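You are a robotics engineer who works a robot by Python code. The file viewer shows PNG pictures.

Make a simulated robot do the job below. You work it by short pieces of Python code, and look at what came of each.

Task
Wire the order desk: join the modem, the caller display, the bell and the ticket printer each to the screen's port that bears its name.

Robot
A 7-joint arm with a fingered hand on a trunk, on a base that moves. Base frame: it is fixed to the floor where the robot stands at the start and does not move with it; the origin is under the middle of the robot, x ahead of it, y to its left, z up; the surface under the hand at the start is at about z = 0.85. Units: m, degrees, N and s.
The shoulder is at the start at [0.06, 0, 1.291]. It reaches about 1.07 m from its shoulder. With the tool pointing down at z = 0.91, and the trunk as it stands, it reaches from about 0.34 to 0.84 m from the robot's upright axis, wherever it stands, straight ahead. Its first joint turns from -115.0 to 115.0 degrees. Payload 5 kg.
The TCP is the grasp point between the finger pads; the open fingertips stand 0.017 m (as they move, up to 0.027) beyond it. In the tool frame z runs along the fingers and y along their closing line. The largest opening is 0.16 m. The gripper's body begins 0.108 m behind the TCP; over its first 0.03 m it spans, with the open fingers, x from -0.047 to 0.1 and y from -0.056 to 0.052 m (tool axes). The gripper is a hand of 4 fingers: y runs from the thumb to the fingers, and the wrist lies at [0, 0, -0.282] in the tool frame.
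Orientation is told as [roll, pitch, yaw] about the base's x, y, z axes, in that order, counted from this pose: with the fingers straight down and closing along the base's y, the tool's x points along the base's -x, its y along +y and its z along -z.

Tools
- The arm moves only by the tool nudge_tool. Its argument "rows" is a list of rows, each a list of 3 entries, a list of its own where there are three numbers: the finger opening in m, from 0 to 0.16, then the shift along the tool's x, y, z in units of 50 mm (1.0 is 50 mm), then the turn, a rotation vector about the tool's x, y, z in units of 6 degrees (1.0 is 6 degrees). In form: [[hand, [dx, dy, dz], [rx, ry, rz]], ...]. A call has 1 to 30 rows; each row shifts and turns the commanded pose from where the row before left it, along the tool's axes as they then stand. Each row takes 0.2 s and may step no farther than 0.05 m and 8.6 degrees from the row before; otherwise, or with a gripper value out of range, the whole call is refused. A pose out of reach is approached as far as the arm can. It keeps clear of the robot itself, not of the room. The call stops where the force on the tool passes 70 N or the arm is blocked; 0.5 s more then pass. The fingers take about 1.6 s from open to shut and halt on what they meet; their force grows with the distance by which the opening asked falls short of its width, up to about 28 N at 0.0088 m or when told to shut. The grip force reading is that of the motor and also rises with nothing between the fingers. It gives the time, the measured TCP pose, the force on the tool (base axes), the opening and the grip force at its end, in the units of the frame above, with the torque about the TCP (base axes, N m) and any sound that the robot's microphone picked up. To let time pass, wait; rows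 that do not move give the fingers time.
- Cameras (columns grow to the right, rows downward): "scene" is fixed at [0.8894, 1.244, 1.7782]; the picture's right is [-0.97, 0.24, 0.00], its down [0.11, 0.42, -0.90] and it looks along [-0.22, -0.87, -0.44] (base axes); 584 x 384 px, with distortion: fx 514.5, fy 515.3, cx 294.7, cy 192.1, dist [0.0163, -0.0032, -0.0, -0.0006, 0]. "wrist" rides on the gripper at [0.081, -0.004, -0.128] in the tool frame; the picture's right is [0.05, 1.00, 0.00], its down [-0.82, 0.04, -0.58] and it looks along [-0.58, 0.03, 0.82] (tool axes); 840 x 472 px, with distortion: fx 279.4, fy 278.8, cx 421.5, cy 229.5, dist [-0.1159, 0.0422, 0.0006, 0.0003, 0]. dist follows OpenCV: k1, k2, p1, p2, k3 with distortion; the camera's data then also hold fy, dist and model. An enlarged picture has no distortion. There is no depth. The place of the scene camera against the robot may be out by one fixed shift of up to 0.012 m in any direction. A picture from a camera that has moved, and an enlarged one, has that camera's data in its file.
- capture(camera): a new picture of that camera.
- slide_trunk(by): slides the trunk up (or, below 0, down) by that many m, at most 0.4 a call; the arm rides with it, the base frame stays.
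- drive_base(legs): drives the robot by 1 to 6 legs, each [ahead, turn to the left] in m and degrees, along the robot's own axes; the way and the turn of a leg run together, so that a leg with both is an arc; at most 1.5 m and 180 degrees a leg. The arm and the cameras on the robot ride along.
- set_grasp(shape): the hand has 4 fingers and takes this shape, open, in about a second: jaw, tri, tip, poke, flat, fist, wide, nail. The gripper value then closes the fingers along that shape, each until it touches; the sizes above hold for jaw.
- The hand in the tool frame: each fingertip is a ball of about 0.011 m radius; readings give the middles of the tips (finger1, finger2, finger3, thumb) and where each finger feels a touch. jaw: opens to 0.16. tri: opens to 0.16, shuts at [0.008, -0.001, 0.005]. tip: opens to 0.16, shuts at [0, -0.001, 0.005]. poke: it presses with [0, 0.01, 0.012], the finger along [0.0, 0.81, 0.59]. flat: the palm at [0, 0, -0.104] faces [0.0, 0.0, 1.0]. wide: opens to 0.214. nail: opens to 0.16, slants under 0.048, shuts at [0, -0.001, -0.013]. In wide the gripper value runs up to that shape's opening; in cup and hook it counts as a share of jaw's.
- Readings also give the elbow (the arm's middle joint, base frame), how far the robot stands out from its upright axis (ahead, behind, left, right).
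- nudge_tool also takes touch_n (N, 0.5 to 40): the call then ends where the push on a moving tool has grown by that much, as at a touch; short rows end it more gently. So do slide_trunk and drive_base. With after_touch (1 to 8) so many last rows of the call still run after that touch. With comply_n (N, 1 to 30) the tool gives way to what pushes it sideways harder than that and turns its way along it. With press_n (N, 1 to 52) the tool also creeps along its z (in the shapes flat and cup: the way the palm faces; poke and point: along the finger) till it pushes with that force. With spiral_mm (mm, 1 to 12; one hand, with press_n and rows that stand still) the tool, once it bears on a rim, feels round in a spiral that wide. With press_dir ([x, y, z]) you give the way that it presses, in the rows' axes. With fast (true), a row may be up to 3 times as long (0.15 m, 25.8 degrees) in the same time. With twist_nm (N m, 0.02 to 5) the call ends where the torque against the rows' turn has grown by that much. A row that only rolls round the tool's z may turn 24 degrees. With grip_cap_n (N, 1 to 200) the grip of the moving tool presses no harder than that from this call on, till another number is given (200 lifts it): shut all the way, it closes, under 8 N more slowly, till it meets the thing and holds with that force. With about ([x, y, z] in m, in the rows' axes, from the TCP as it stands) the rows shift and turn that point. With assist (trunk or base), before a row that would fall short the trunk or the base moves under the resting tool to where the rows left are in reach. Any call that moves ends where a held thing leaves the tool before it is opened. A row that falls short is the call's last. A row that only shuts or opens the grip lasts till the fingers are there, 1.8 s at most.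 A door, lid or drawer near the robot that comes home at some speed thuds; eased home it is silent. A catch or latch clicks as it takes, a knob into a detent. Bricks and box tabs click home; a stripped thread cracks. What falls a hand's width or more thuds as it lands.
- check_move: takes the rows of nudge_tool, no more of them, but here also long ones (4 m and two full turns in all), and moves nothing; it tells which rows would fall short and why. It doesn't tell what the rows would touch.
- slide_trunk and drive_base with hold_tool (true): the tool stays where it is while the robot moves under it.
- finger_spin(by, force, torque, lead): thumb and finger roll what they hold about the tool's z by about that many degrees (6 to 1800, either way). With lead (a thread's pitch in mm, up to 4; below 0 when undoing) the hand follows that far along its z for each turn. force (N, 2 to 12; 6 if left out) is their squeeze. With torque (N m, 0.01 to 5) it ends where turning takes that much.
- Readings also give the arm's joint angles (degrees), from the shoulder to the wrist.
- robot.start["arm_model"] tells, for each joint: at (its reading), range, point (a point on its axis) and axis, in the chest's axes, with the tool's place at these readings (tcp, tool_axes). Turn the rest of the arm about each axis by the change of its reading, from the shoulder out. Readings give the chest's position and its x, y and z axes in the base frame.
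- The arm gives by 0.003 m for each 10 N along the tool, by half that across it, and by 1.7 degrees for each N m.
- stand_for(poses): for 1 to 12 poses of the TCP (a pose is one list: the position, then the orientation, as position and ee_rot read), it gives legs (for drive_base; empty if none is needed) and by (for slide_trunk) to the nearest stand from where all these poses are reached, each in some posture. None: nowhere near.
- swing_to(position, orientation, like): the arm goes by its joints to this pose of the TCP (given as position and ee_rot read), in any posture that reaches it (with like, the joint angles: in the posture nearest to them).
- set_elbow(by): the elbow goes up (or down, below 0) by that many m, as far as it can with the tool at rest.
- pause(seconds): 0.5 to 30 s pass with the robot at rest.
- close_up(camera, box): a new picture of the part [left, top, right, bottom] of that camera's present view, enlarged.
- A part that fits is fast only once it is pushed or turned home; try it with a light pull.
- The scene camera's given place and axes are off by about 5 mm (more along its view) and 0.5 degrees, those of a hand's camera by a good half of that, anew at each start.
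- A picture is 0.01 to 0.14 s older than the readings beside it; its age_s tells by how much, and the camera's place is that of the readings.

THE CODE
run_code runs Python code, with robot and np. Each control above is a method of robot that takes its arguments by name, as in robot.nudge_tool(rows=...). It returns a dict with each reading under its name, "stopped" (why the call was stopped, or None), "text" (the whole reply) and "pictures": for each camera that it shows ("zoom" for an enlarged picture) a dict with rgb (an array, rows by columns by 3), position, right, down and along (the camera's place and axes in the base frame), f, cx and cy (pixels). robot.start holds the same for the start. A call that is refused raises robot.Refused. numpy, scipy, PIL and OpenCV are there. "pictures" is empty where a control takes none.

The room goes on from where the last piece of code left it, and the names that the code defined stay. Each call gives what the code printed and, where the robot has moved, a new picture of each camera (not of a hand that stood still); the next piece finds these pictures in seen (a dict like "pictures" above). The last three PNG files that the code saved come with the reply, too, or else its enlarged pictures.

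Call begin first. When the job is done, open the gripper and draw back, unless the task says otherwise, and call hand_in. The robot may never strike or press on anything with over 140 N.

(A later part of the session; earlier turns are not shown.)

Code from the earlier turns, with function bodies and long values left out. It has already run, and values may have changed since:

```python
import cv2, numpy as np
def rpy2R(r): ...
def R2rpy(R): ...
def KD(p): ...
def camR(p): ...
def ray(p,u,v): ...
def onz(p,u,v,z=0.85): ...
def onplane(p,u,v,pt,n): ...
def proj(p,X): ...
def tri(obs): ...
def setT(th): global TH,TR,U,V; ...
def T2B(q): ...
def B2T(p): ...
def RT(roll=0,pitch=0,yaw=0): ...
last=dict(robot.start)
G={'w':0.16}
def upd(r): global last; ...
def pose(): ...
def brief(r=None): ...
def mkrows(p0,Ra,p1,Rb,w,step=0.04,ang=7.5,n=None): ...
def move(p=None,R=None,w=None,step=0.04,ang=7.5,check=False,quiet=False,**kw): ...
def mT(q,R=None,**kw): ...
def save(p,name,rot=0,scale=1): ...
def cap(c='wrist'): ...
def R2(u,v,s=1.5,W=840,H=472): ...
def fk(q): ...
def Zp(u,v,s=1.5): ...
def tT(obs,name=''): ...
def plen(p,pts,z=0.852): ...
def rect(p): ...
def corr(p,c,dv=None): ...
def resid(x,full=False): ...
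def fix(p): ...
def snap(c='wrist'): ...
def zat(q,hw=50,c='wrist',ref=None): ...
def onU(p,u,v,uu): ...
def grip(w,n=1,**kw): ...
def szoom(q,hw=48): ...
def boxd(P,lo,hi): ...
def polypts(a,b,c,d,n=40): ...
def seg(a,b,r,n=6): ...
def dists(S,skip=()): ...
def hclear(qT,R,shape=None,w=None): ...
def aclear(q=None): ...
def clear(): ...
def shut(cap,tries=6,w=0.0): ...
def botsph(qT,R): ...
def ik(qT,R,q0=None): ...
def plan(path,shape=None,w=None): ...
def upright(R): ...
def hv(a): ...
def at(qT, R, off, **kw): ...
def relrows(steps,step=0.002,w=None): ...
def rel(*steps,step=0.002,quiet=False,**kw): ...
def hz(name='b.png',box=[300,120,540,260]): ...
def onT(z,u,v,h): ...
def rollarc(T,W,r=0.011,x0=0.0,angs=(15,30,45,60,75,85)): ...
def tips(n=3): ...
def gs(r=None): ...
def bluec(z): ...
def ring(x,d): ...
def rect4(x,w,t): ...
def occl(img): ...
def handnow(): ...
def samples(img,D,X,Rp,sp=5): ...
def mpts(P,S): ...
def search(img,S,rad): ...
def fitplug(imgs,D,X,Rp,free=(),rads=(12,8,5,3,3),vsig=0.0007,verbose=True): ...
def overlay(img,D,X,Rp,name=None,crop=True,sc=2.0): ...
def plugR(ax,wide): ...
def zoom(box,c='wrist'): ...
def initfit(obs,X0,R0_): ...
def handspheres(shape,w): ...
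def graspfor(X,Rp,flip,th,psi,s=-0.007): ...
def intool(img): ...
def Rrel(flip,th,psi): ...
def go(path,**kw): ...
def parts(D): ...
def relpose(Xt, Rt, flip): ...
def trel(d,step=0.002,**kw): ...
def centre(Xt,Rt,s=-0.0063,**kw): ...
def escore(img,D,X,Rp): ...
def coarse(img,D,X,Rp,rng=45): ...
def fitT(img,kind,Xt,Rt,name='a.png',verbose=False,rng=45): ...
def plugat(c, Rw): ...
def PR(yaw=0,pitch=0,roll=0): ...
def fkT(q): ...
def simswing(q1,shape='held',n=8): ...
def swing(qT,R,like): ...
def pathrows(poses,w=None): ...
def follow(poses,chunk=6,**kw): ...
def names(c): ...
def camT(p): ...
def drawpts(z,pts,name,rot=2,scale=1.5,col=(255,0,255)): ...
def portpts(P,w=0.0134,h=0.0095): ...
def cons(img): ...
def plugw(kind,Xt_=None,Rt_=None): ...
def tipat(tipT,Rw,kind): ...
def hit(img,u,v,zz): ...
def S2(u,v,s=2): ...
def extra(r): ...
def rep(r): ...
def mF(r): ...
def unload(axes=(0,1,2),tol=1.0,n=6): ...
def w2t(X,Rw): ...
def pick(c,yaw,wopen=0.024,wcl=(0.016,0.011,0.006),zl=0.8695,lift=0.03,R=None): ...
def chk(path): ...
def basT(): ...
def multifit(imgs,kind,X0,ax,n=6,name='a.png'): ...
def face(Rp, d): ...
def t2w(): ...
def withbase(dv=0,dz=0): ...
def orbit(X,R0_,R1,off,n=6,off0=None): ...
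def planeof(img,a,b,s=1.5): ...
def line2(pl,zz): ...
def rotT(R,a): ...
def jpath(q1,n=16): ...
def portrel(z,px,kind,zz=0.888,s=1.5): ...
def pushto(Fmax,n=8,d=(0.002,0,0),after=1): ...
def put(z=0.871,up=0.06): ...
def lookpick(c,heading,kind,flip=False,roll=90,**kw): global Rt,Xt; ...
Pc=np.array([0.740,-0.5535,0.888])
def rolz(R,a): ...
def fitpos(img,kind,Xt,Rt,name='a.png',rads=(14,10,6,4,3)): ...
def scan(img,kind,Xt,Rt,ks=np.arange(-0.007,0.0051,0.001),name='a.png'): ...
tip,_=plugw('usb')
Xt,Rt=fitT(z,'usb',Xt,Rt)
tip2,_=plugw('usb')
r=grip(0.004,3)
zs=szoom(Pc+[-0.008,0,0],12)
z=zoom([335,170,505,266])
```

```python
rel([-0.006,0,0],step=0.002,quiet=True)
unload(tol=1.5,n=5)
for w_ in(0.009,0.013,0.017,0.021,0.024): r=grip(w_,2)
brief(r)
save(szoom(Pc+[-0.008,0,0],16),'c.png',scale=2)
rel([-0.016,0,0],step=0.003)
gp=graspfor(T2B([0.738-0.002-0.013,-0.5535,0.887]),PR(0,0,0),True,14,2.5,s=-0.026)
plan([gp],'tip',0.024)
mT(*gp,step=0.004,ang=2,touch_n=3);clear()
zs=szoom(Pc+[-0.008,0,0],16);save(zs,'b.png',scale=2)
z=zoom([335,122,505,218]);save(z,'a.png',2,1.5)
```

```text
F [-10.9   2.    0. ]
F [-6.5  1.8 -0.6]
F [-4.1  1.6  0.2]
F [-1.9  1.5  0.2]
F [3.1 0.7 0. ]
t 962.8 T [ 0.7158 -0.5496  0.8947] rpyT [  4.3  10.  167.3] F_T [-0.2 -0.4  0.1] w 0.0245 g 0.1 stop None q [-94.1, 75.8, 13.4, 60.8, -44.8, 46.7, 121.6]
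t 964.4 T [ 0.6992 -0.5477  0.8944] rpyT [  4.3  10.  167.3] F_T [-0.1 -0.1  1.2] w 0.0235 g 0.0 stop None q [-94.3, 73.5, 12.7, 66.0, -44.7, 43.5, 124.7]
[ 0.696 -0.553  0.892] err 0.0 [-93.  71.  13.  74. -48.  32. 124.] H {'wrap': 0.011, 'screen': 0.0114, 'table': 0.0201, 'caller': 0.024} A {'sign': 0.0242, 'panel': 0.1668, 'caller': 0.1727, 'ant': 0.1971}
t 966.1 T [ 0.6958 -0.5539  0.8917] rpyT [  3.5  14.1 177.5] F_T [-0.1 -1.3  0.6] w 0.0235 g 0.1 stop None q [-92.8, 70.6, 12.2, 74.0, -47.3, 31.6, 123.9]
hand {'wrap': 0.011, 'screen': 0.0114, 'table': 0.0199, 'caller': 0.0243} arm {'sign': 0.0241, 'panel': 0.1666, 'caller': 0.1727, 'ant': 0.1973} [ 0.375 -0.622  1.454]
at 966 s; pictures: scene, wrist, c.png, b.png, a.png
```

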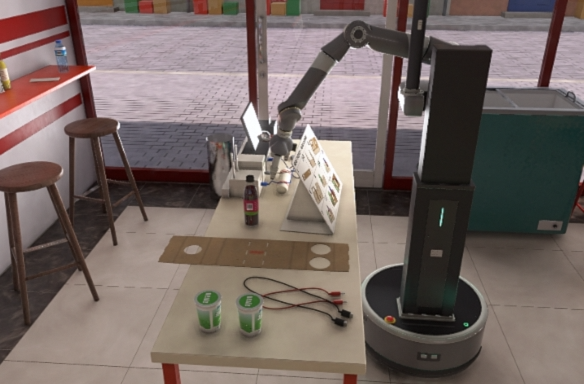

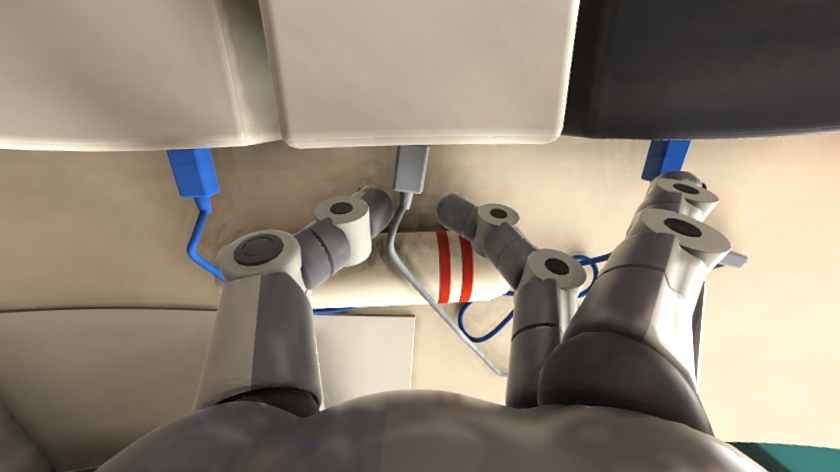

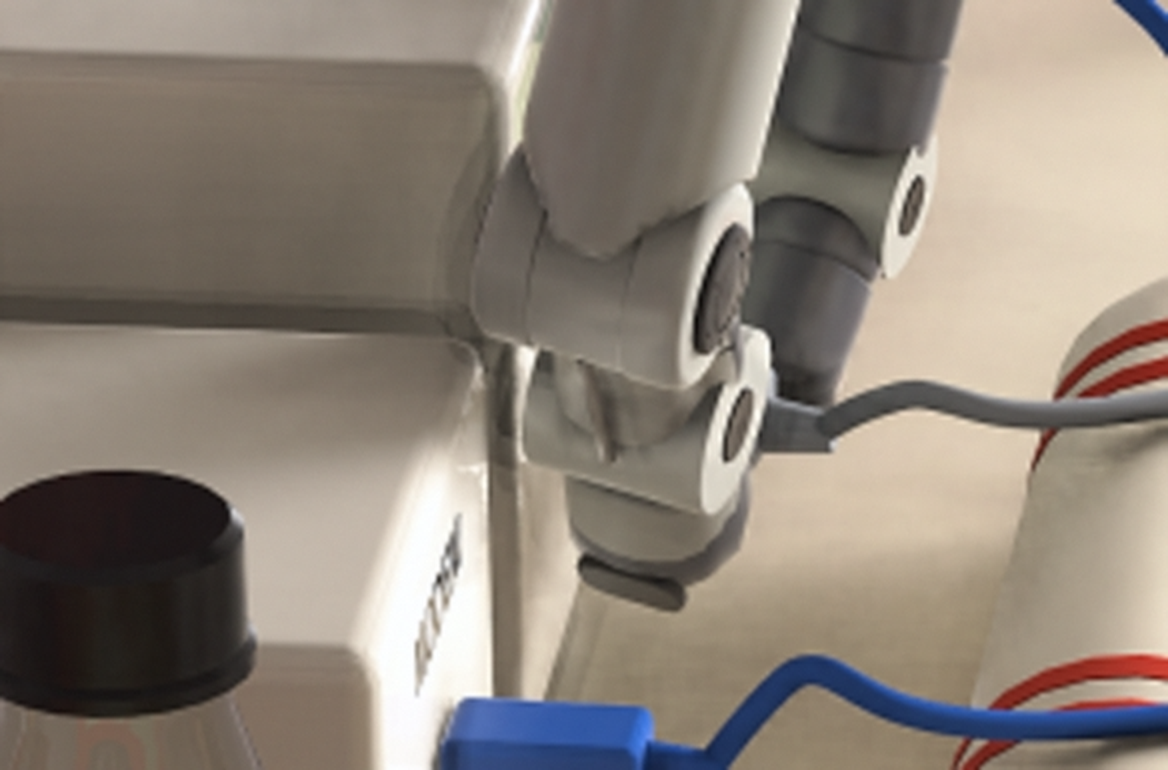

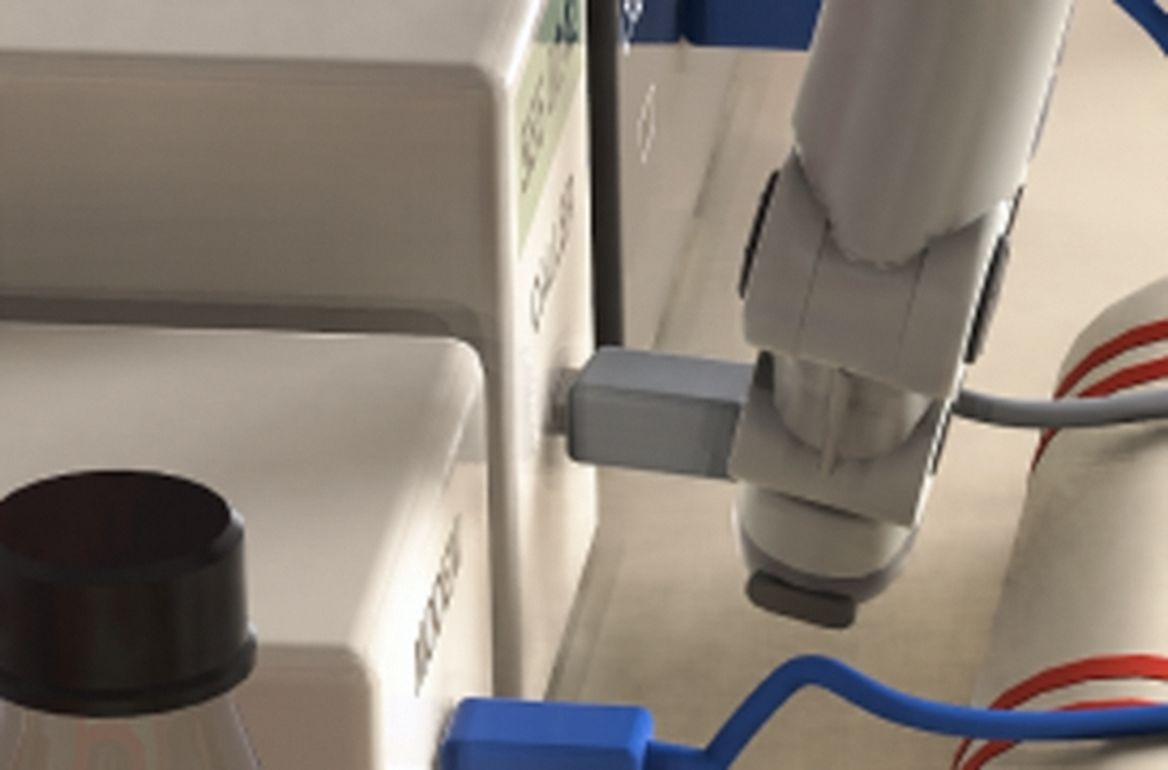

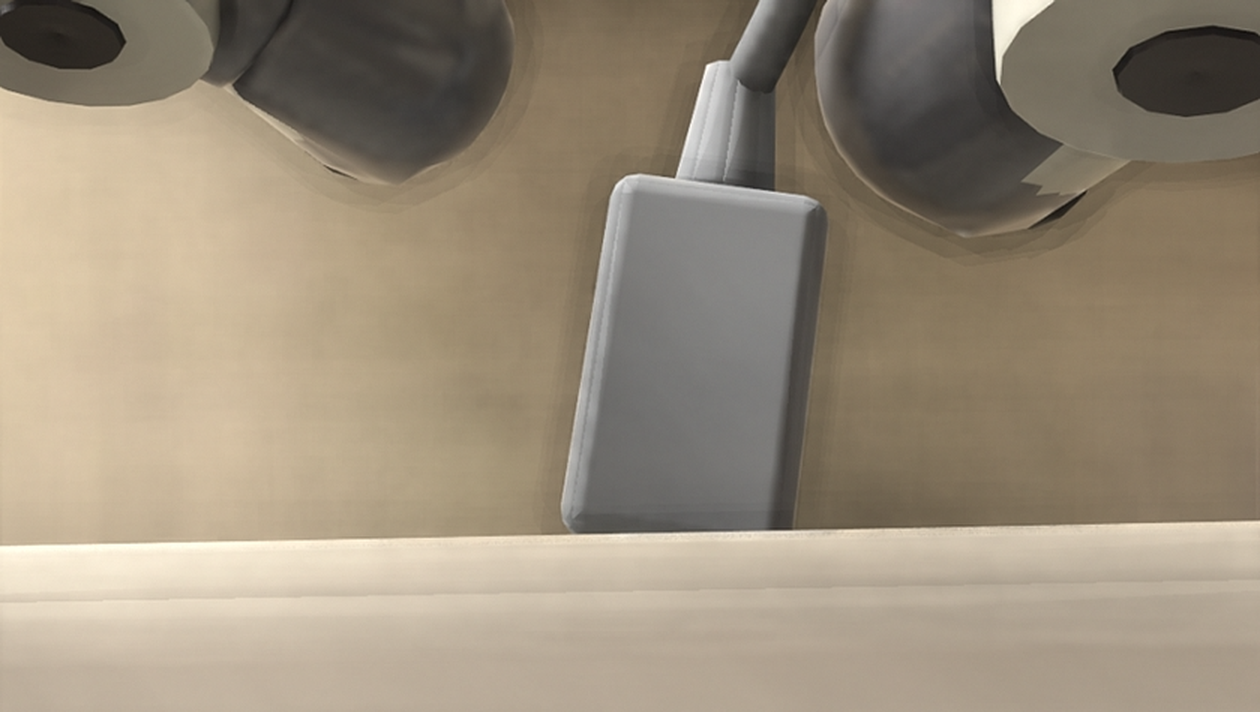

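```python
names="T2B,B2T,RT,PR,R2rpy,pose,brief,upd,mT,rel,trel,go,follow,jpath,simswing,fkT,ik,plan,chk,hclear,aclear,clear,withbase,basT,rotT,rolz,orbit,grip,shut,mF,rep,extra,unload,pushto,pick,put,lookpick,snap,zoom,zat,szoom,save,drawpts,portpts,cons,hit,R2,Zp,portrel,camT,tri,fitT,fitpos,scan,multifit,fitplug,overlay,relpose,plugw,w2t,t2w,tipat,plugat,graspfor,centre,face".split(',')
brief(); print(G)
z=zoom([335,122,505,218])
Xp0=np.array([0.739-0.002-0.013,-0.5547+0.002,0.888])
Xt_,Rt_=w2t(T2B(Xp0),PR(-9,0,0))
Xt,Rt=fitT(z,'rj',Xt_,Rt_,name='a.png');plugw('rj');relpose(Xt,Rt,True)
save(z,'b.png',rot=0,scale=1.5)
s=szoom([0.73,-0.5547,0.888],24);save(s,'c.png',scale=1.5)
```

```text
t 966.1 T [ 0.6958 -0.5539  0.8917] rpyT [  3.5  14.1 177.5] F_T [-0.1 -1.3  0.6] w 0.0235 g 0.1 stop None q [-92.8, 70.6, 12.2, 74.0, -47.3, 31.6, 123.9]
{'w': 0.024}
score 0.66 plug c [ 0.7215 -0.5518  0.8886] tip [ 0.7471 -0.556   0.8881] ypr [-9.3  1.  -0. ]
pinch in plug mm [-23.7  -6.4  -2.2] theta 15.0 psi -6.8 roll -0.1
at 966 s; pictures: a.png, b.png, c.png
```

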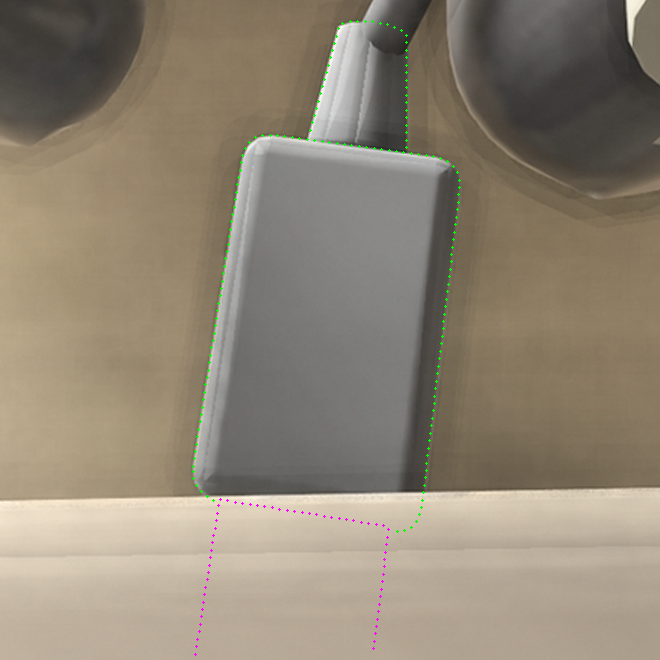

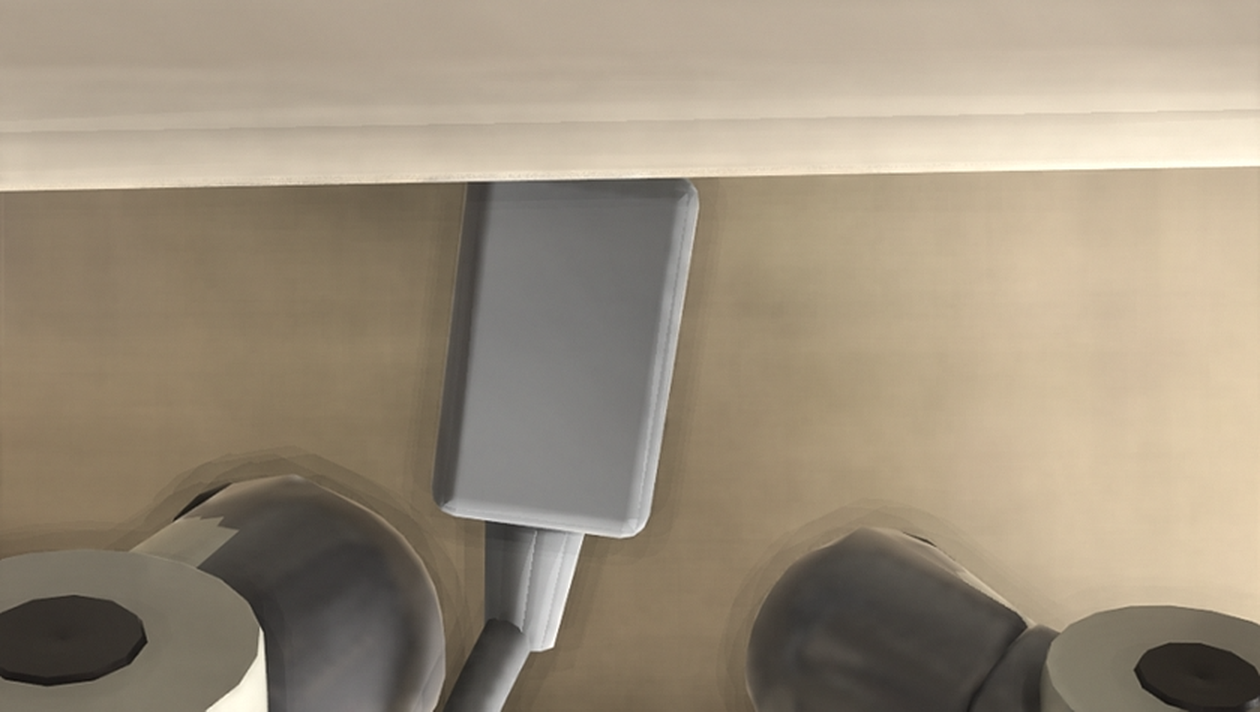

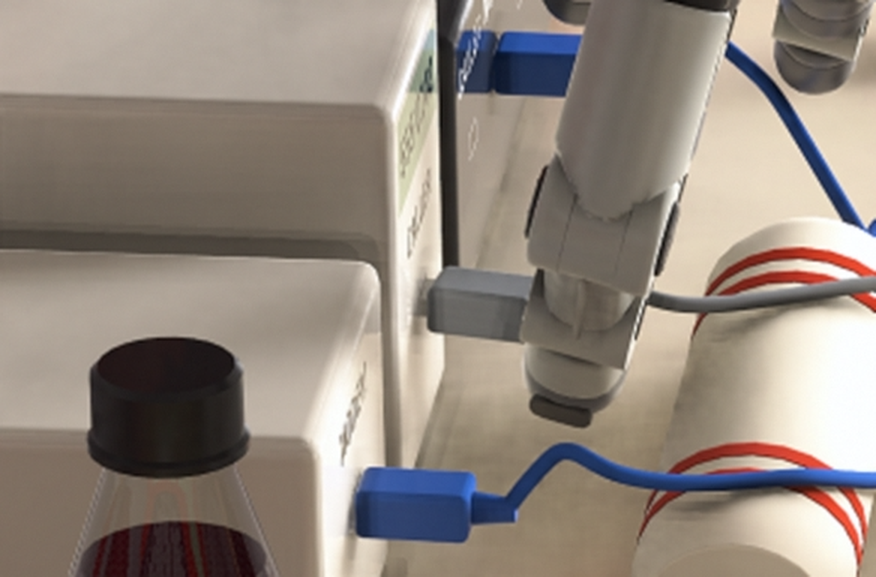

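```python
rel([0,0.004,0],step=0.001)
for w_ in (0.018,0.013,0.0075): r=grip(w_,2)
brief(r)
z=zoom([335,122,505,218]);Xt,Rt=fitT(z,'rj',*w2t(T2B([0.7215,-0.5518,0.8886]),PR(-9,0,0)),name='a.png');plugw('rj');relpose(Xt,Rt,True);save(z,'b.png',scale=1.5)
```

```text
t 967.4 T [ 0.6969 -0.5502  0.8939] rpyT [  3.5  14.1 177.4] F_T [ 0.1 -0.1  0.2] w 0.0235 g 0.0 stop None q [-93.1, 70.6, 12.2, 73.9, -47.2, 31.8, 124.0]
t 970.6 T [ 0.6969 -0.5502  0.8939] rpyT [  3.5  14.1 177.4] F_T [-0.5 -0.3 -0.8] w 0.0058 g 0.2 stop None q [-93.1, 70.6, 12.2, 73.8, -47.2, 31.8, 124.0]
score 0.57 plug c [ 0.7207 -0.5529  0.8852] tip [ 0.7464 -0.5558  0.8839] ypr [-6.6  2.8  3.3]
pinch in plug mm [-22.9  -0.1   2.7] theta 16.9 psi -4.0 roll -3.5
at 971 s; pictures: scene, wrist, a.png, b.png
```

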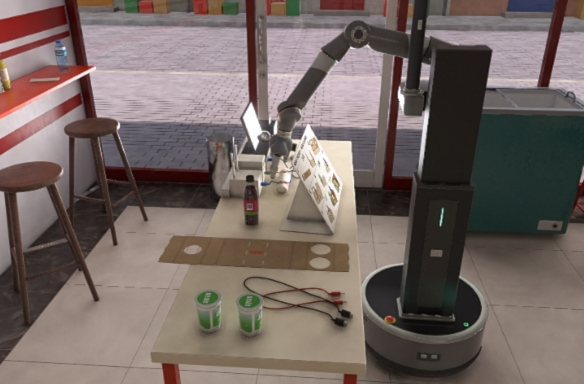

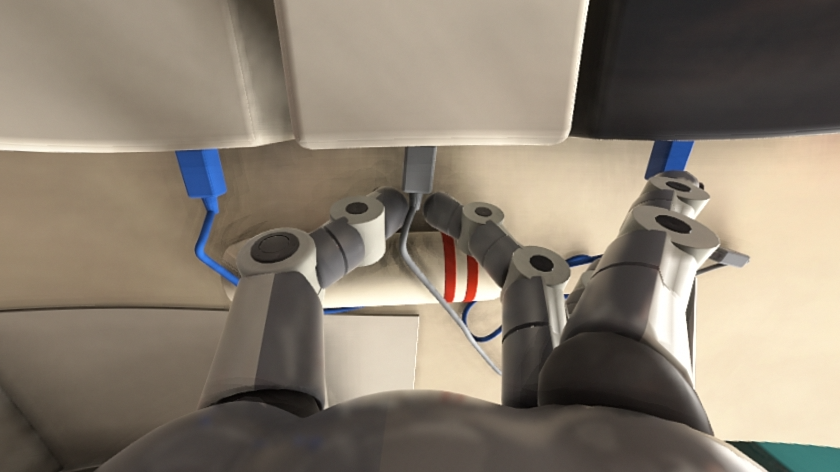

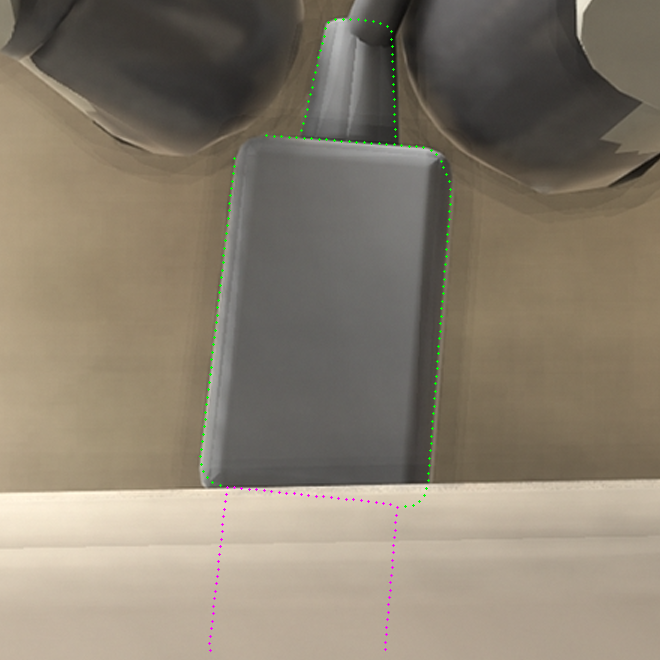

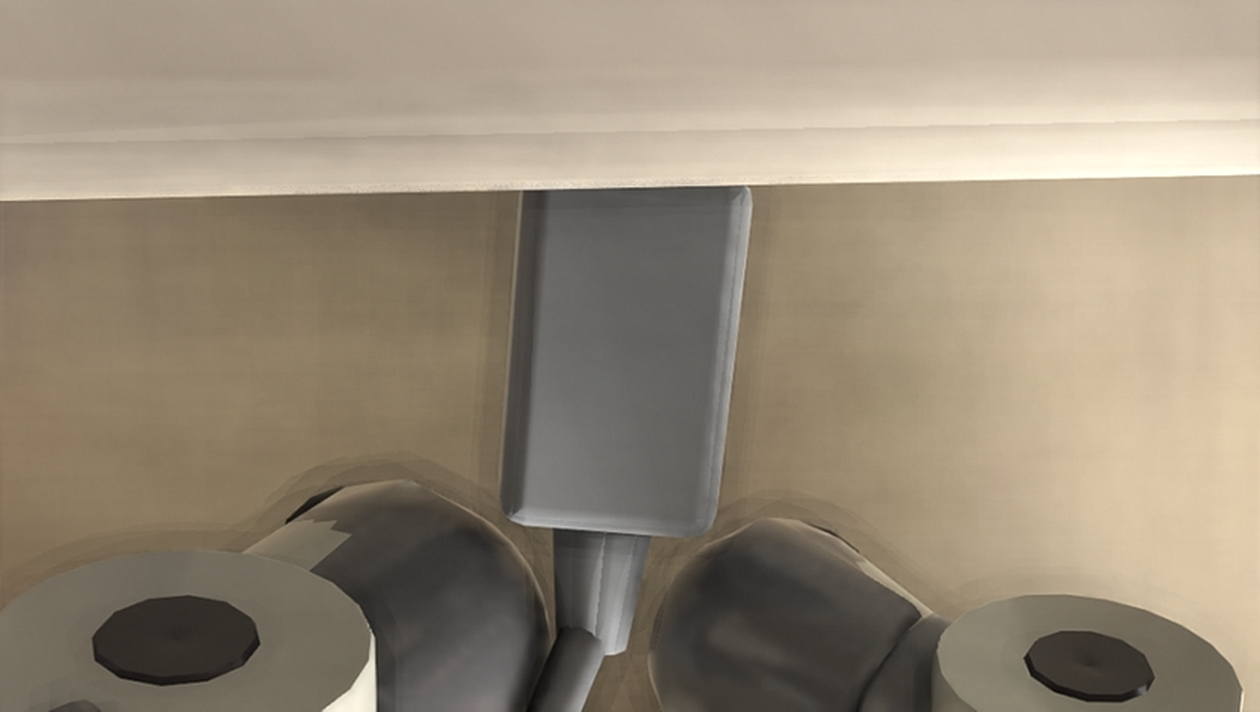

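```python
rel([0,-0.002,-0.0005],step=0.001)
ok=pushto(8,4,d=(0.002,-0.0003,0))
print(ok)
if not ok: ok=pushto(19,10)
print(ok)
z=zoom([335,122,505,218]);save(z,'b.png',scale=1.5)
s=szoom([0.73,-0.5547,0.888],24);save(s,'c.png',scale=1.5)
```

```text
t 971.7 T [ 0.6969 -0.5533  0.8913] rpyT [  3.5  14.1 177.4] F_T [ 1.2  0.2 -0.4] w 0.0085 g 0.0 stop None q [-93.0, 70.7, 12.2, 73.9, -47.2, 31.7, 123.9]
u 0.6976 F [-0.1  0.1  0.3] tq [ 0.01  0.03 -0.01] w 0.0084 ['-', '-', '-', 'T'] []
u 0.7007 F [-1.4  0.8 -0.1] tq [ 0.    0.03 -0.01] w 0.0086 ['-', '-', '-', 'T'] []
u 0.7013 F [-3.7  1.2  0.1] tq [ 0.   -0.01  0.05] w 0.0077 ['-', '-', '-', 'T'] []
u 0.7024 F [-4.7  1.2 -0.5] tq [ 0.03  0.03 -0.01] w 0.0089 ['-', 'T', '-', 'T'] []
False
u 0.7030 F [-6.4  0.2 -0.6] tq [-0.    0.01 -0.01] w 0.0078 ['-', 'T', '-', 'T'] []
u 0.7053 F [-9.5 -0.4 -1.3] tq [ 0.    0.03 -0.1 ] w 0.0075 ['-', 'T', '-', 'T'] []
u 0.7058 F [-10.2  -1.8  -1.2] tq [ 0.    0.06 -0.07] w 0.008 ['-', 'T', '-', 'T'] ['heard: snap']
u 0.7070 F [-12.5  -1.6  -0.6] tq [-0.02  0.03 -0.1 ] w 0.008 ['-', 'T', '-', 'T'] []
True
at 981 s; pictures: scene, wrist, b.png, c.png
```

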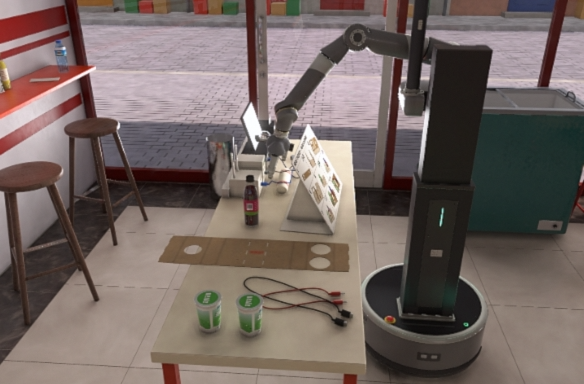

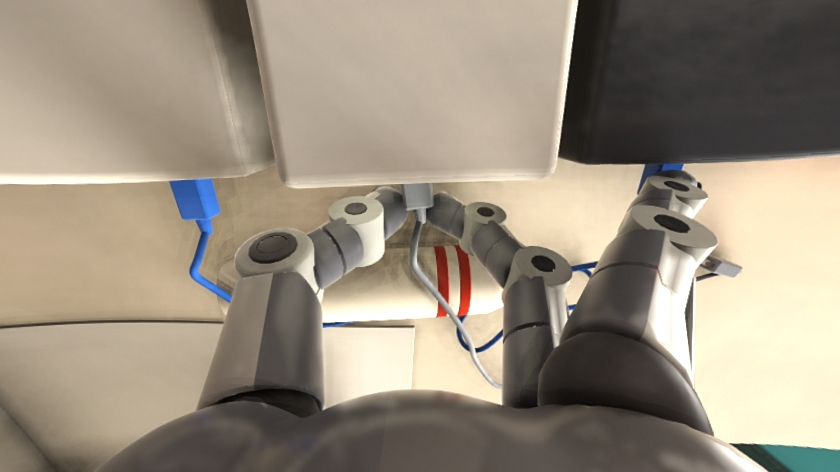

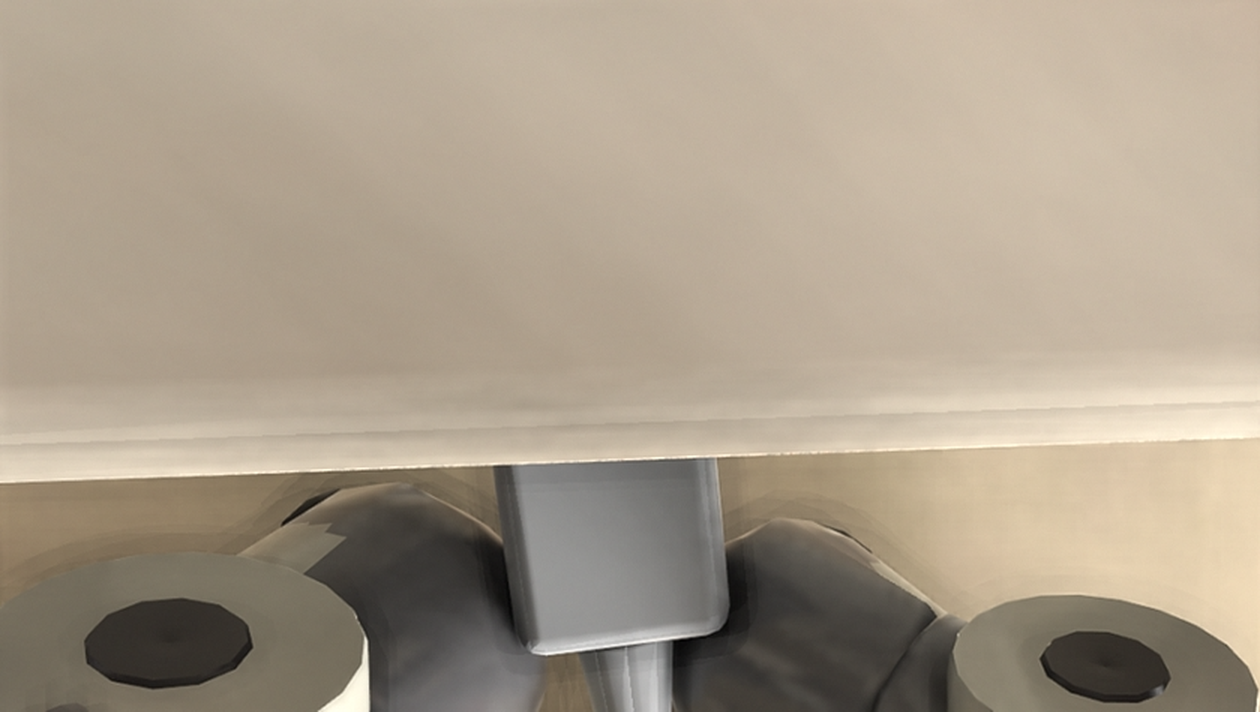

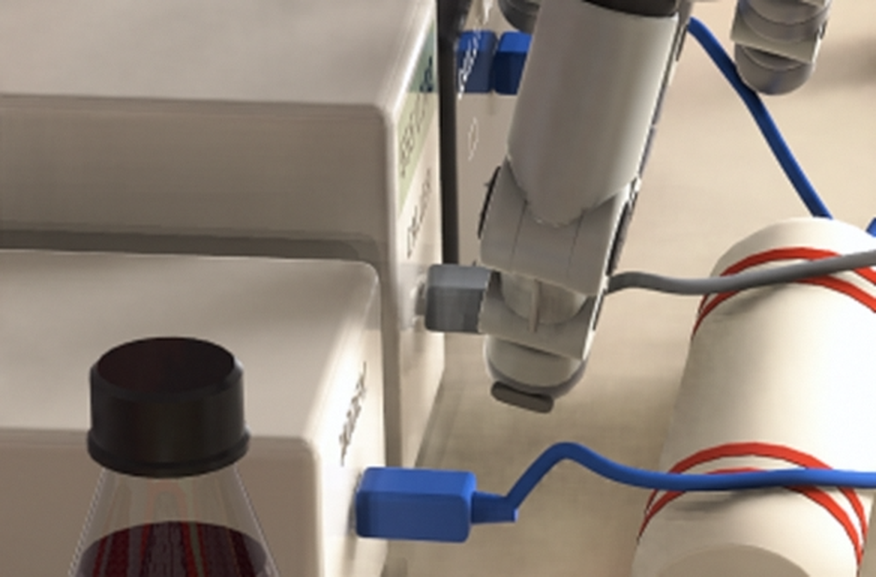

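```python
pushto(17,4,after=5)
rel([-0.012,0,0],step=0.002)
z=zoom([335,122,505,218]);save(z,'a.png',scale=1.5)
Xt,Rt=fitT(z,'usb',*w2t(T2B([0.725,-0.5547,0.888]),PR(0,0,0)),name='b.png');plugw('usb');print(camT(z))
s=szoom([0.73,-0.5547,0.888],16);save(s,'c.png',scale=1.5);clear()
```

```text
u 0.7073 F [-15.1  -1.6  -1.2] tq [ 0.01  0.08 -0.12] w 0.008 ['-', 'T', '-', 'T'] []
u 0.7089 F [-19.2  -1.4  -0.4] tq [ 0.02  0.09 -0.11] w 0.0073 ['-', 'T', '-', 'T'] []
t 984.9 T [ 0.7048 -0.5545  0.8923] rpyT [  3.7  14.  177.3] F_T [-3.1 -1.9  0.3] w 0.006 g 0.0 stop None q [-92.8, 71.7, 12.5, 71.6, -46.6, 33.2, 122.0]
    touch: [-, [0.0065, 0.0081, 0.0059], -, [0.0062, -0.0072, 0.0061]]
score 0.20 plug c [ 0.7246 -0.5542  0.8911] tip [ 0.7456 -0.5532  0.8848] ypr [ 2.7 16.6 55.2]
[ 0.7543 -0.5474  1.0358]
hand {'screen': 0.0028, 'wrap': 0.0155, 'caller': 0.0168, 'table': 0.021} arm {'sign': 0.0311, 'panel': 0.1587, 'caller': 0.168, 'ant': 0.1896} [ 0.377 -0.622  1.447]
at 985 s; pictures: scene, wrist, a.png, b.png, c.png
```

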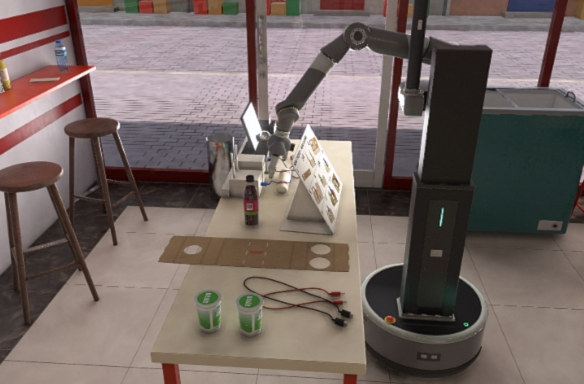

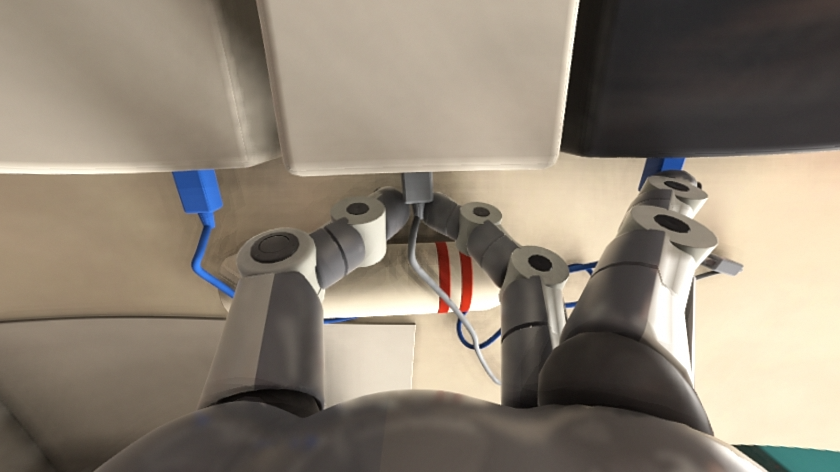

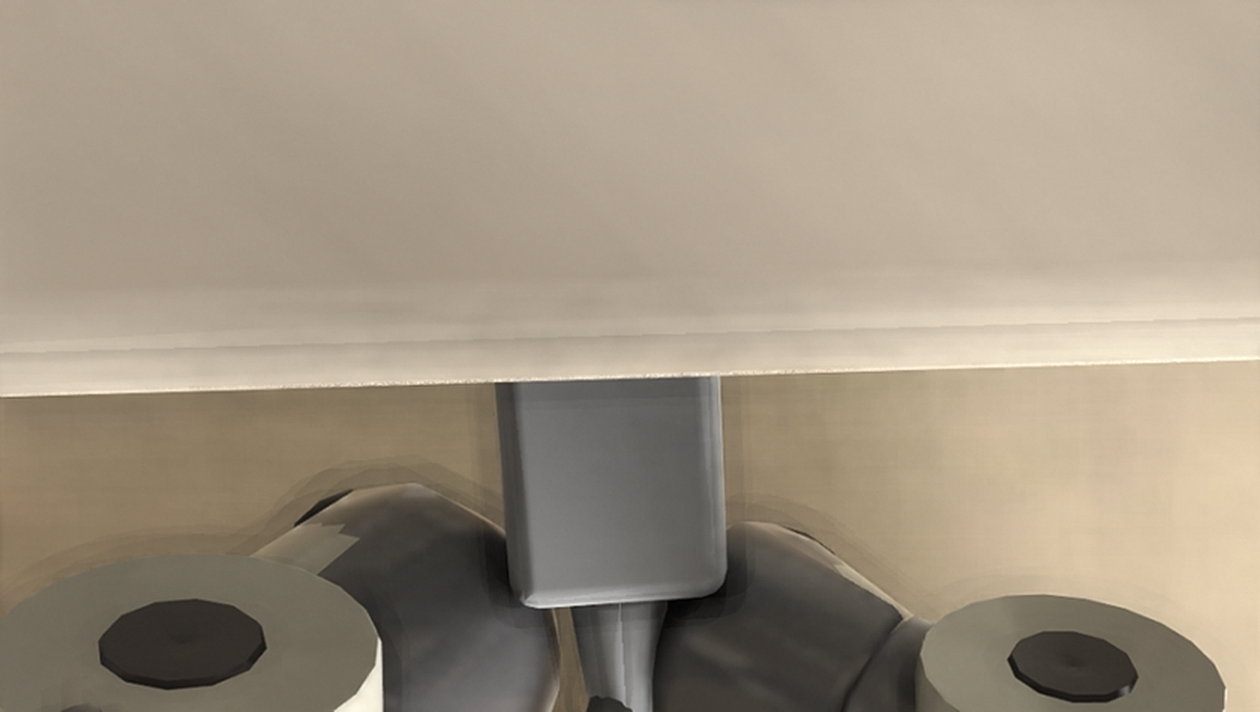

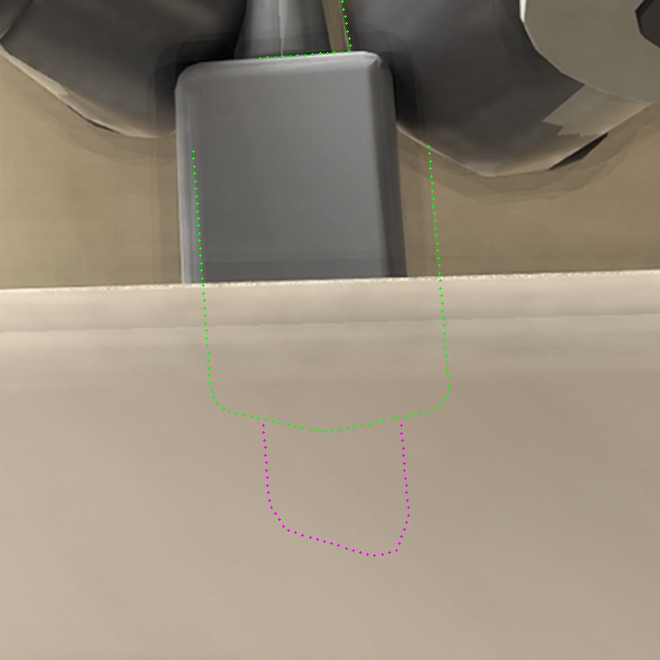

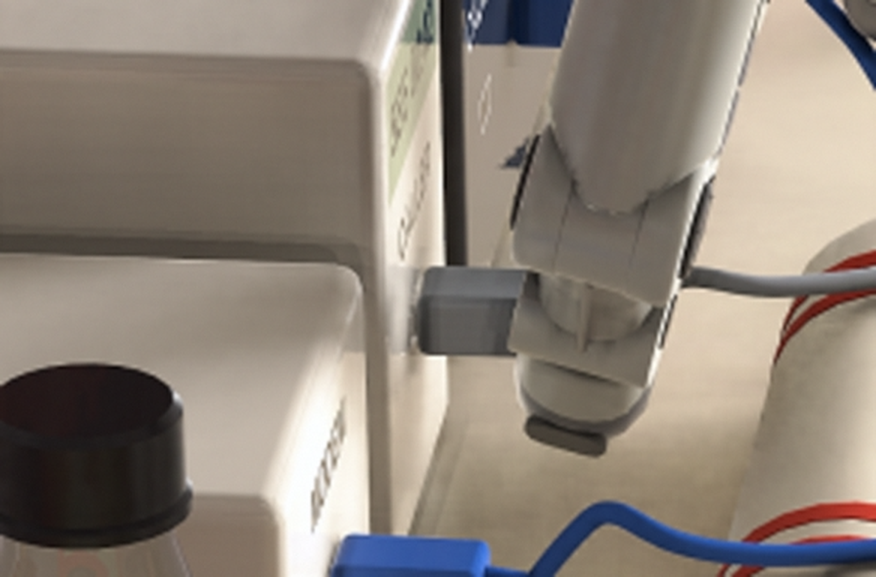

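```python
rel([-0.006,0,0],step=0.002)
for w_ in (0.014,0.026): grip(w_,2)
rel([0,0,0.03],step=0.004);clear()
plan([([0.69,-0.5547,0.95],RT(0,5,180)),([0.68,-0.60,0.96],RT(0,0,180)),([0.66,-0.62,0.96],RT(0,0,180)),([0.645,-0.65,0.96],RT(0,0,180))])
```

```text
t 986.0 T [ 0.7009 -0.5536  0.8926] rpyT [  3.4  14.3 177.4] F_T [ 1.9  0.4 -1.8] w 0.0059 g 0.0 stop None q [-93.0, 70.9, 12.1, 73.1, -46.6, 32.0, 123.0]
    touch: [-, [0.0024, 0.0021, 0.0016], -, [0.0055, -0.0065, 0.004]]
t 989.9 T [ 0.7002 -0.5537  0.9213] rpyT [  3.4  14.2 177.3] F_T [ 0.9 -0.3  0.3] w 0.0264 g 0.1 stop None q [-92.6, 67.5, 12.6, 75.3, -45.9, 33.6, 121.6]
hand {'screen': 0.0074, 'caller': 0.0289, 'wrap': 0.03, 'modem': 0.0381} arm {'sign': 0.0464, 'panel': 0.1725, 'caller': 0.1966, 'ant': 0.2095} [ 0.37  -0.623  1.475]
[ 0.69  -0.555  0.95 ] err 0.0 [-86.  68.  21.  70. -43.  49. 102.] H {'screen': 0.0189, 'caller': 0.0371, 'wrap': 0.0432, 'sign': 0.055} A {'sign': 0.0968, 'panel': 0.1554, 'ant': 0.2167, 'caller': 0.2202}
[ 0.68 -0.6   0.96] err 0.0 [-82.  68.  22.  67. -42.  57.  93.] H {'screen': 0.0315, 'panel': 0.0427, 'wrap': 0.0481, 'caller': 0.0517} A {'sign': 0.1204, 'panel': 0.144, 'caller': 0.2275, 'ant': 0.2324}
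[ 0.66 -0.62  0.96] err 0.0 [-80.  66.  21.  73. -42.  54.  94.] H {'wrap': 0.0446, 'screen': 0.0482, 'panel': 0.0604, 'sign': 0.0651} A {'sign': 0.1136, 'panel': 0.1597, 'caller': 0.2334, 'ant': 0.2528}
[ 0.645 -0.65   0.96 ] err 0.0 [-76.  64.  21.  78. -42.  51.  94.] H {'wrap': 0.0476, 'screen': 0.0619, 'sign': 0.0709, 'panel': 0.0746} A {'sign': 0.1186, 'panel': 0.172, 'caller': 0.2417, 'screen': 0.2626}
at 990 s; pictures: scene, wrist
```

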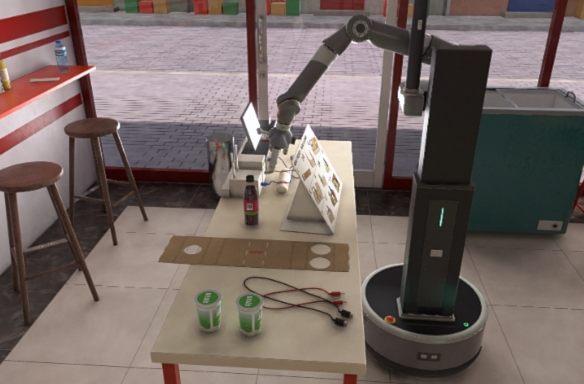

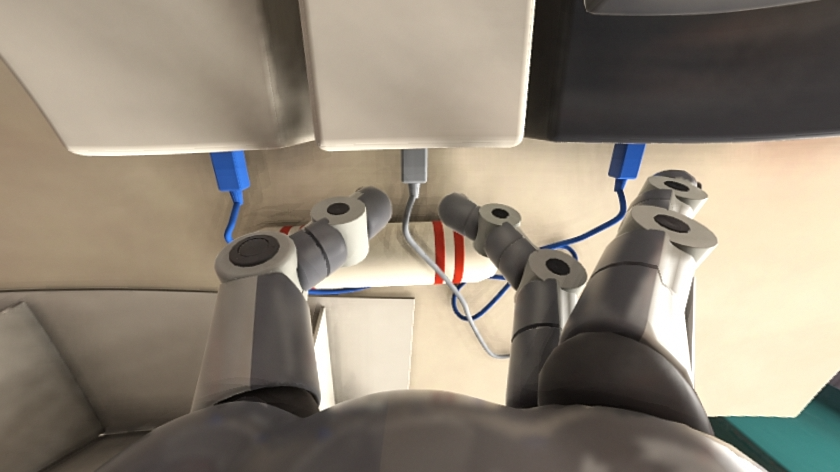

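```python
go([([0.69,-0.5547,0.95],RT(0,5,180)),([0.655,-0.575,0.96],RT(0,0,180))],step=0.015)
z=zat([0.73,-0.5547,0.888],hw=45);print(camT(z));save(z,'a.png',scale=1.5)
Xt,Rt=fitT(z,'usb',*w2t(T2B([0.726,-0.5547,0.888]),PR(0,0,0)),name='b.png');plugw('usb')
z=zat([0.73,-0.7016,0.888],hw=45);save(z,'c.png',scale=1.5)
```

```text
t 991.0 T [ 0.6896 -0.5546  0.9508] rpyT [  0.1   4.8 180. ] F_T [-0.1 -0.4 -0.6] w 0.0264 g 0.0 stop None q [-85.5, 68.5, 22.2, 69.3, -44.6, 50.2, 102.6]
hand {'screen': 0.0198, 'caller': 0.0375, 'wrap': 0.0437, 'sign': 0.0548} arm {'sign': 0.0982, 'panel': 0.1548, 'ant': 0.2164, 'caller': 0.2206} [ 0.373 -0.663  1.472]
t 992.2 T [ 0.6564 -0.5769  0.9578] rpyT [  0.   0. 180.] F_T [-0.2  0.2  0.1] w 0.0264 g 0.1 stop None q [-82.9, 65.9, 22.7, 73.5, -43.5, 53.7, 99.0]
hand {'sign': 0.0366, 'wrap': 0.0423, 'screen': 0.0506, 'panel': 0.0699} arm {'sign': 0.1006, 'panel': 0.1647, 'caller': 0.2332, 'ant': 0.2364} [ 0.366 -0.679  1.489]
[ 0.7382 -0.5762  1.0886]
score 0.76 plug c [ 0.725  -0.5551  0.881 ] tip [ 0.7469 -0.5554  0.8787] ypr [-0.8  6.  -7.9]
at 992 s; pictures: scene, wrist, a.png, b.png, c.png
```

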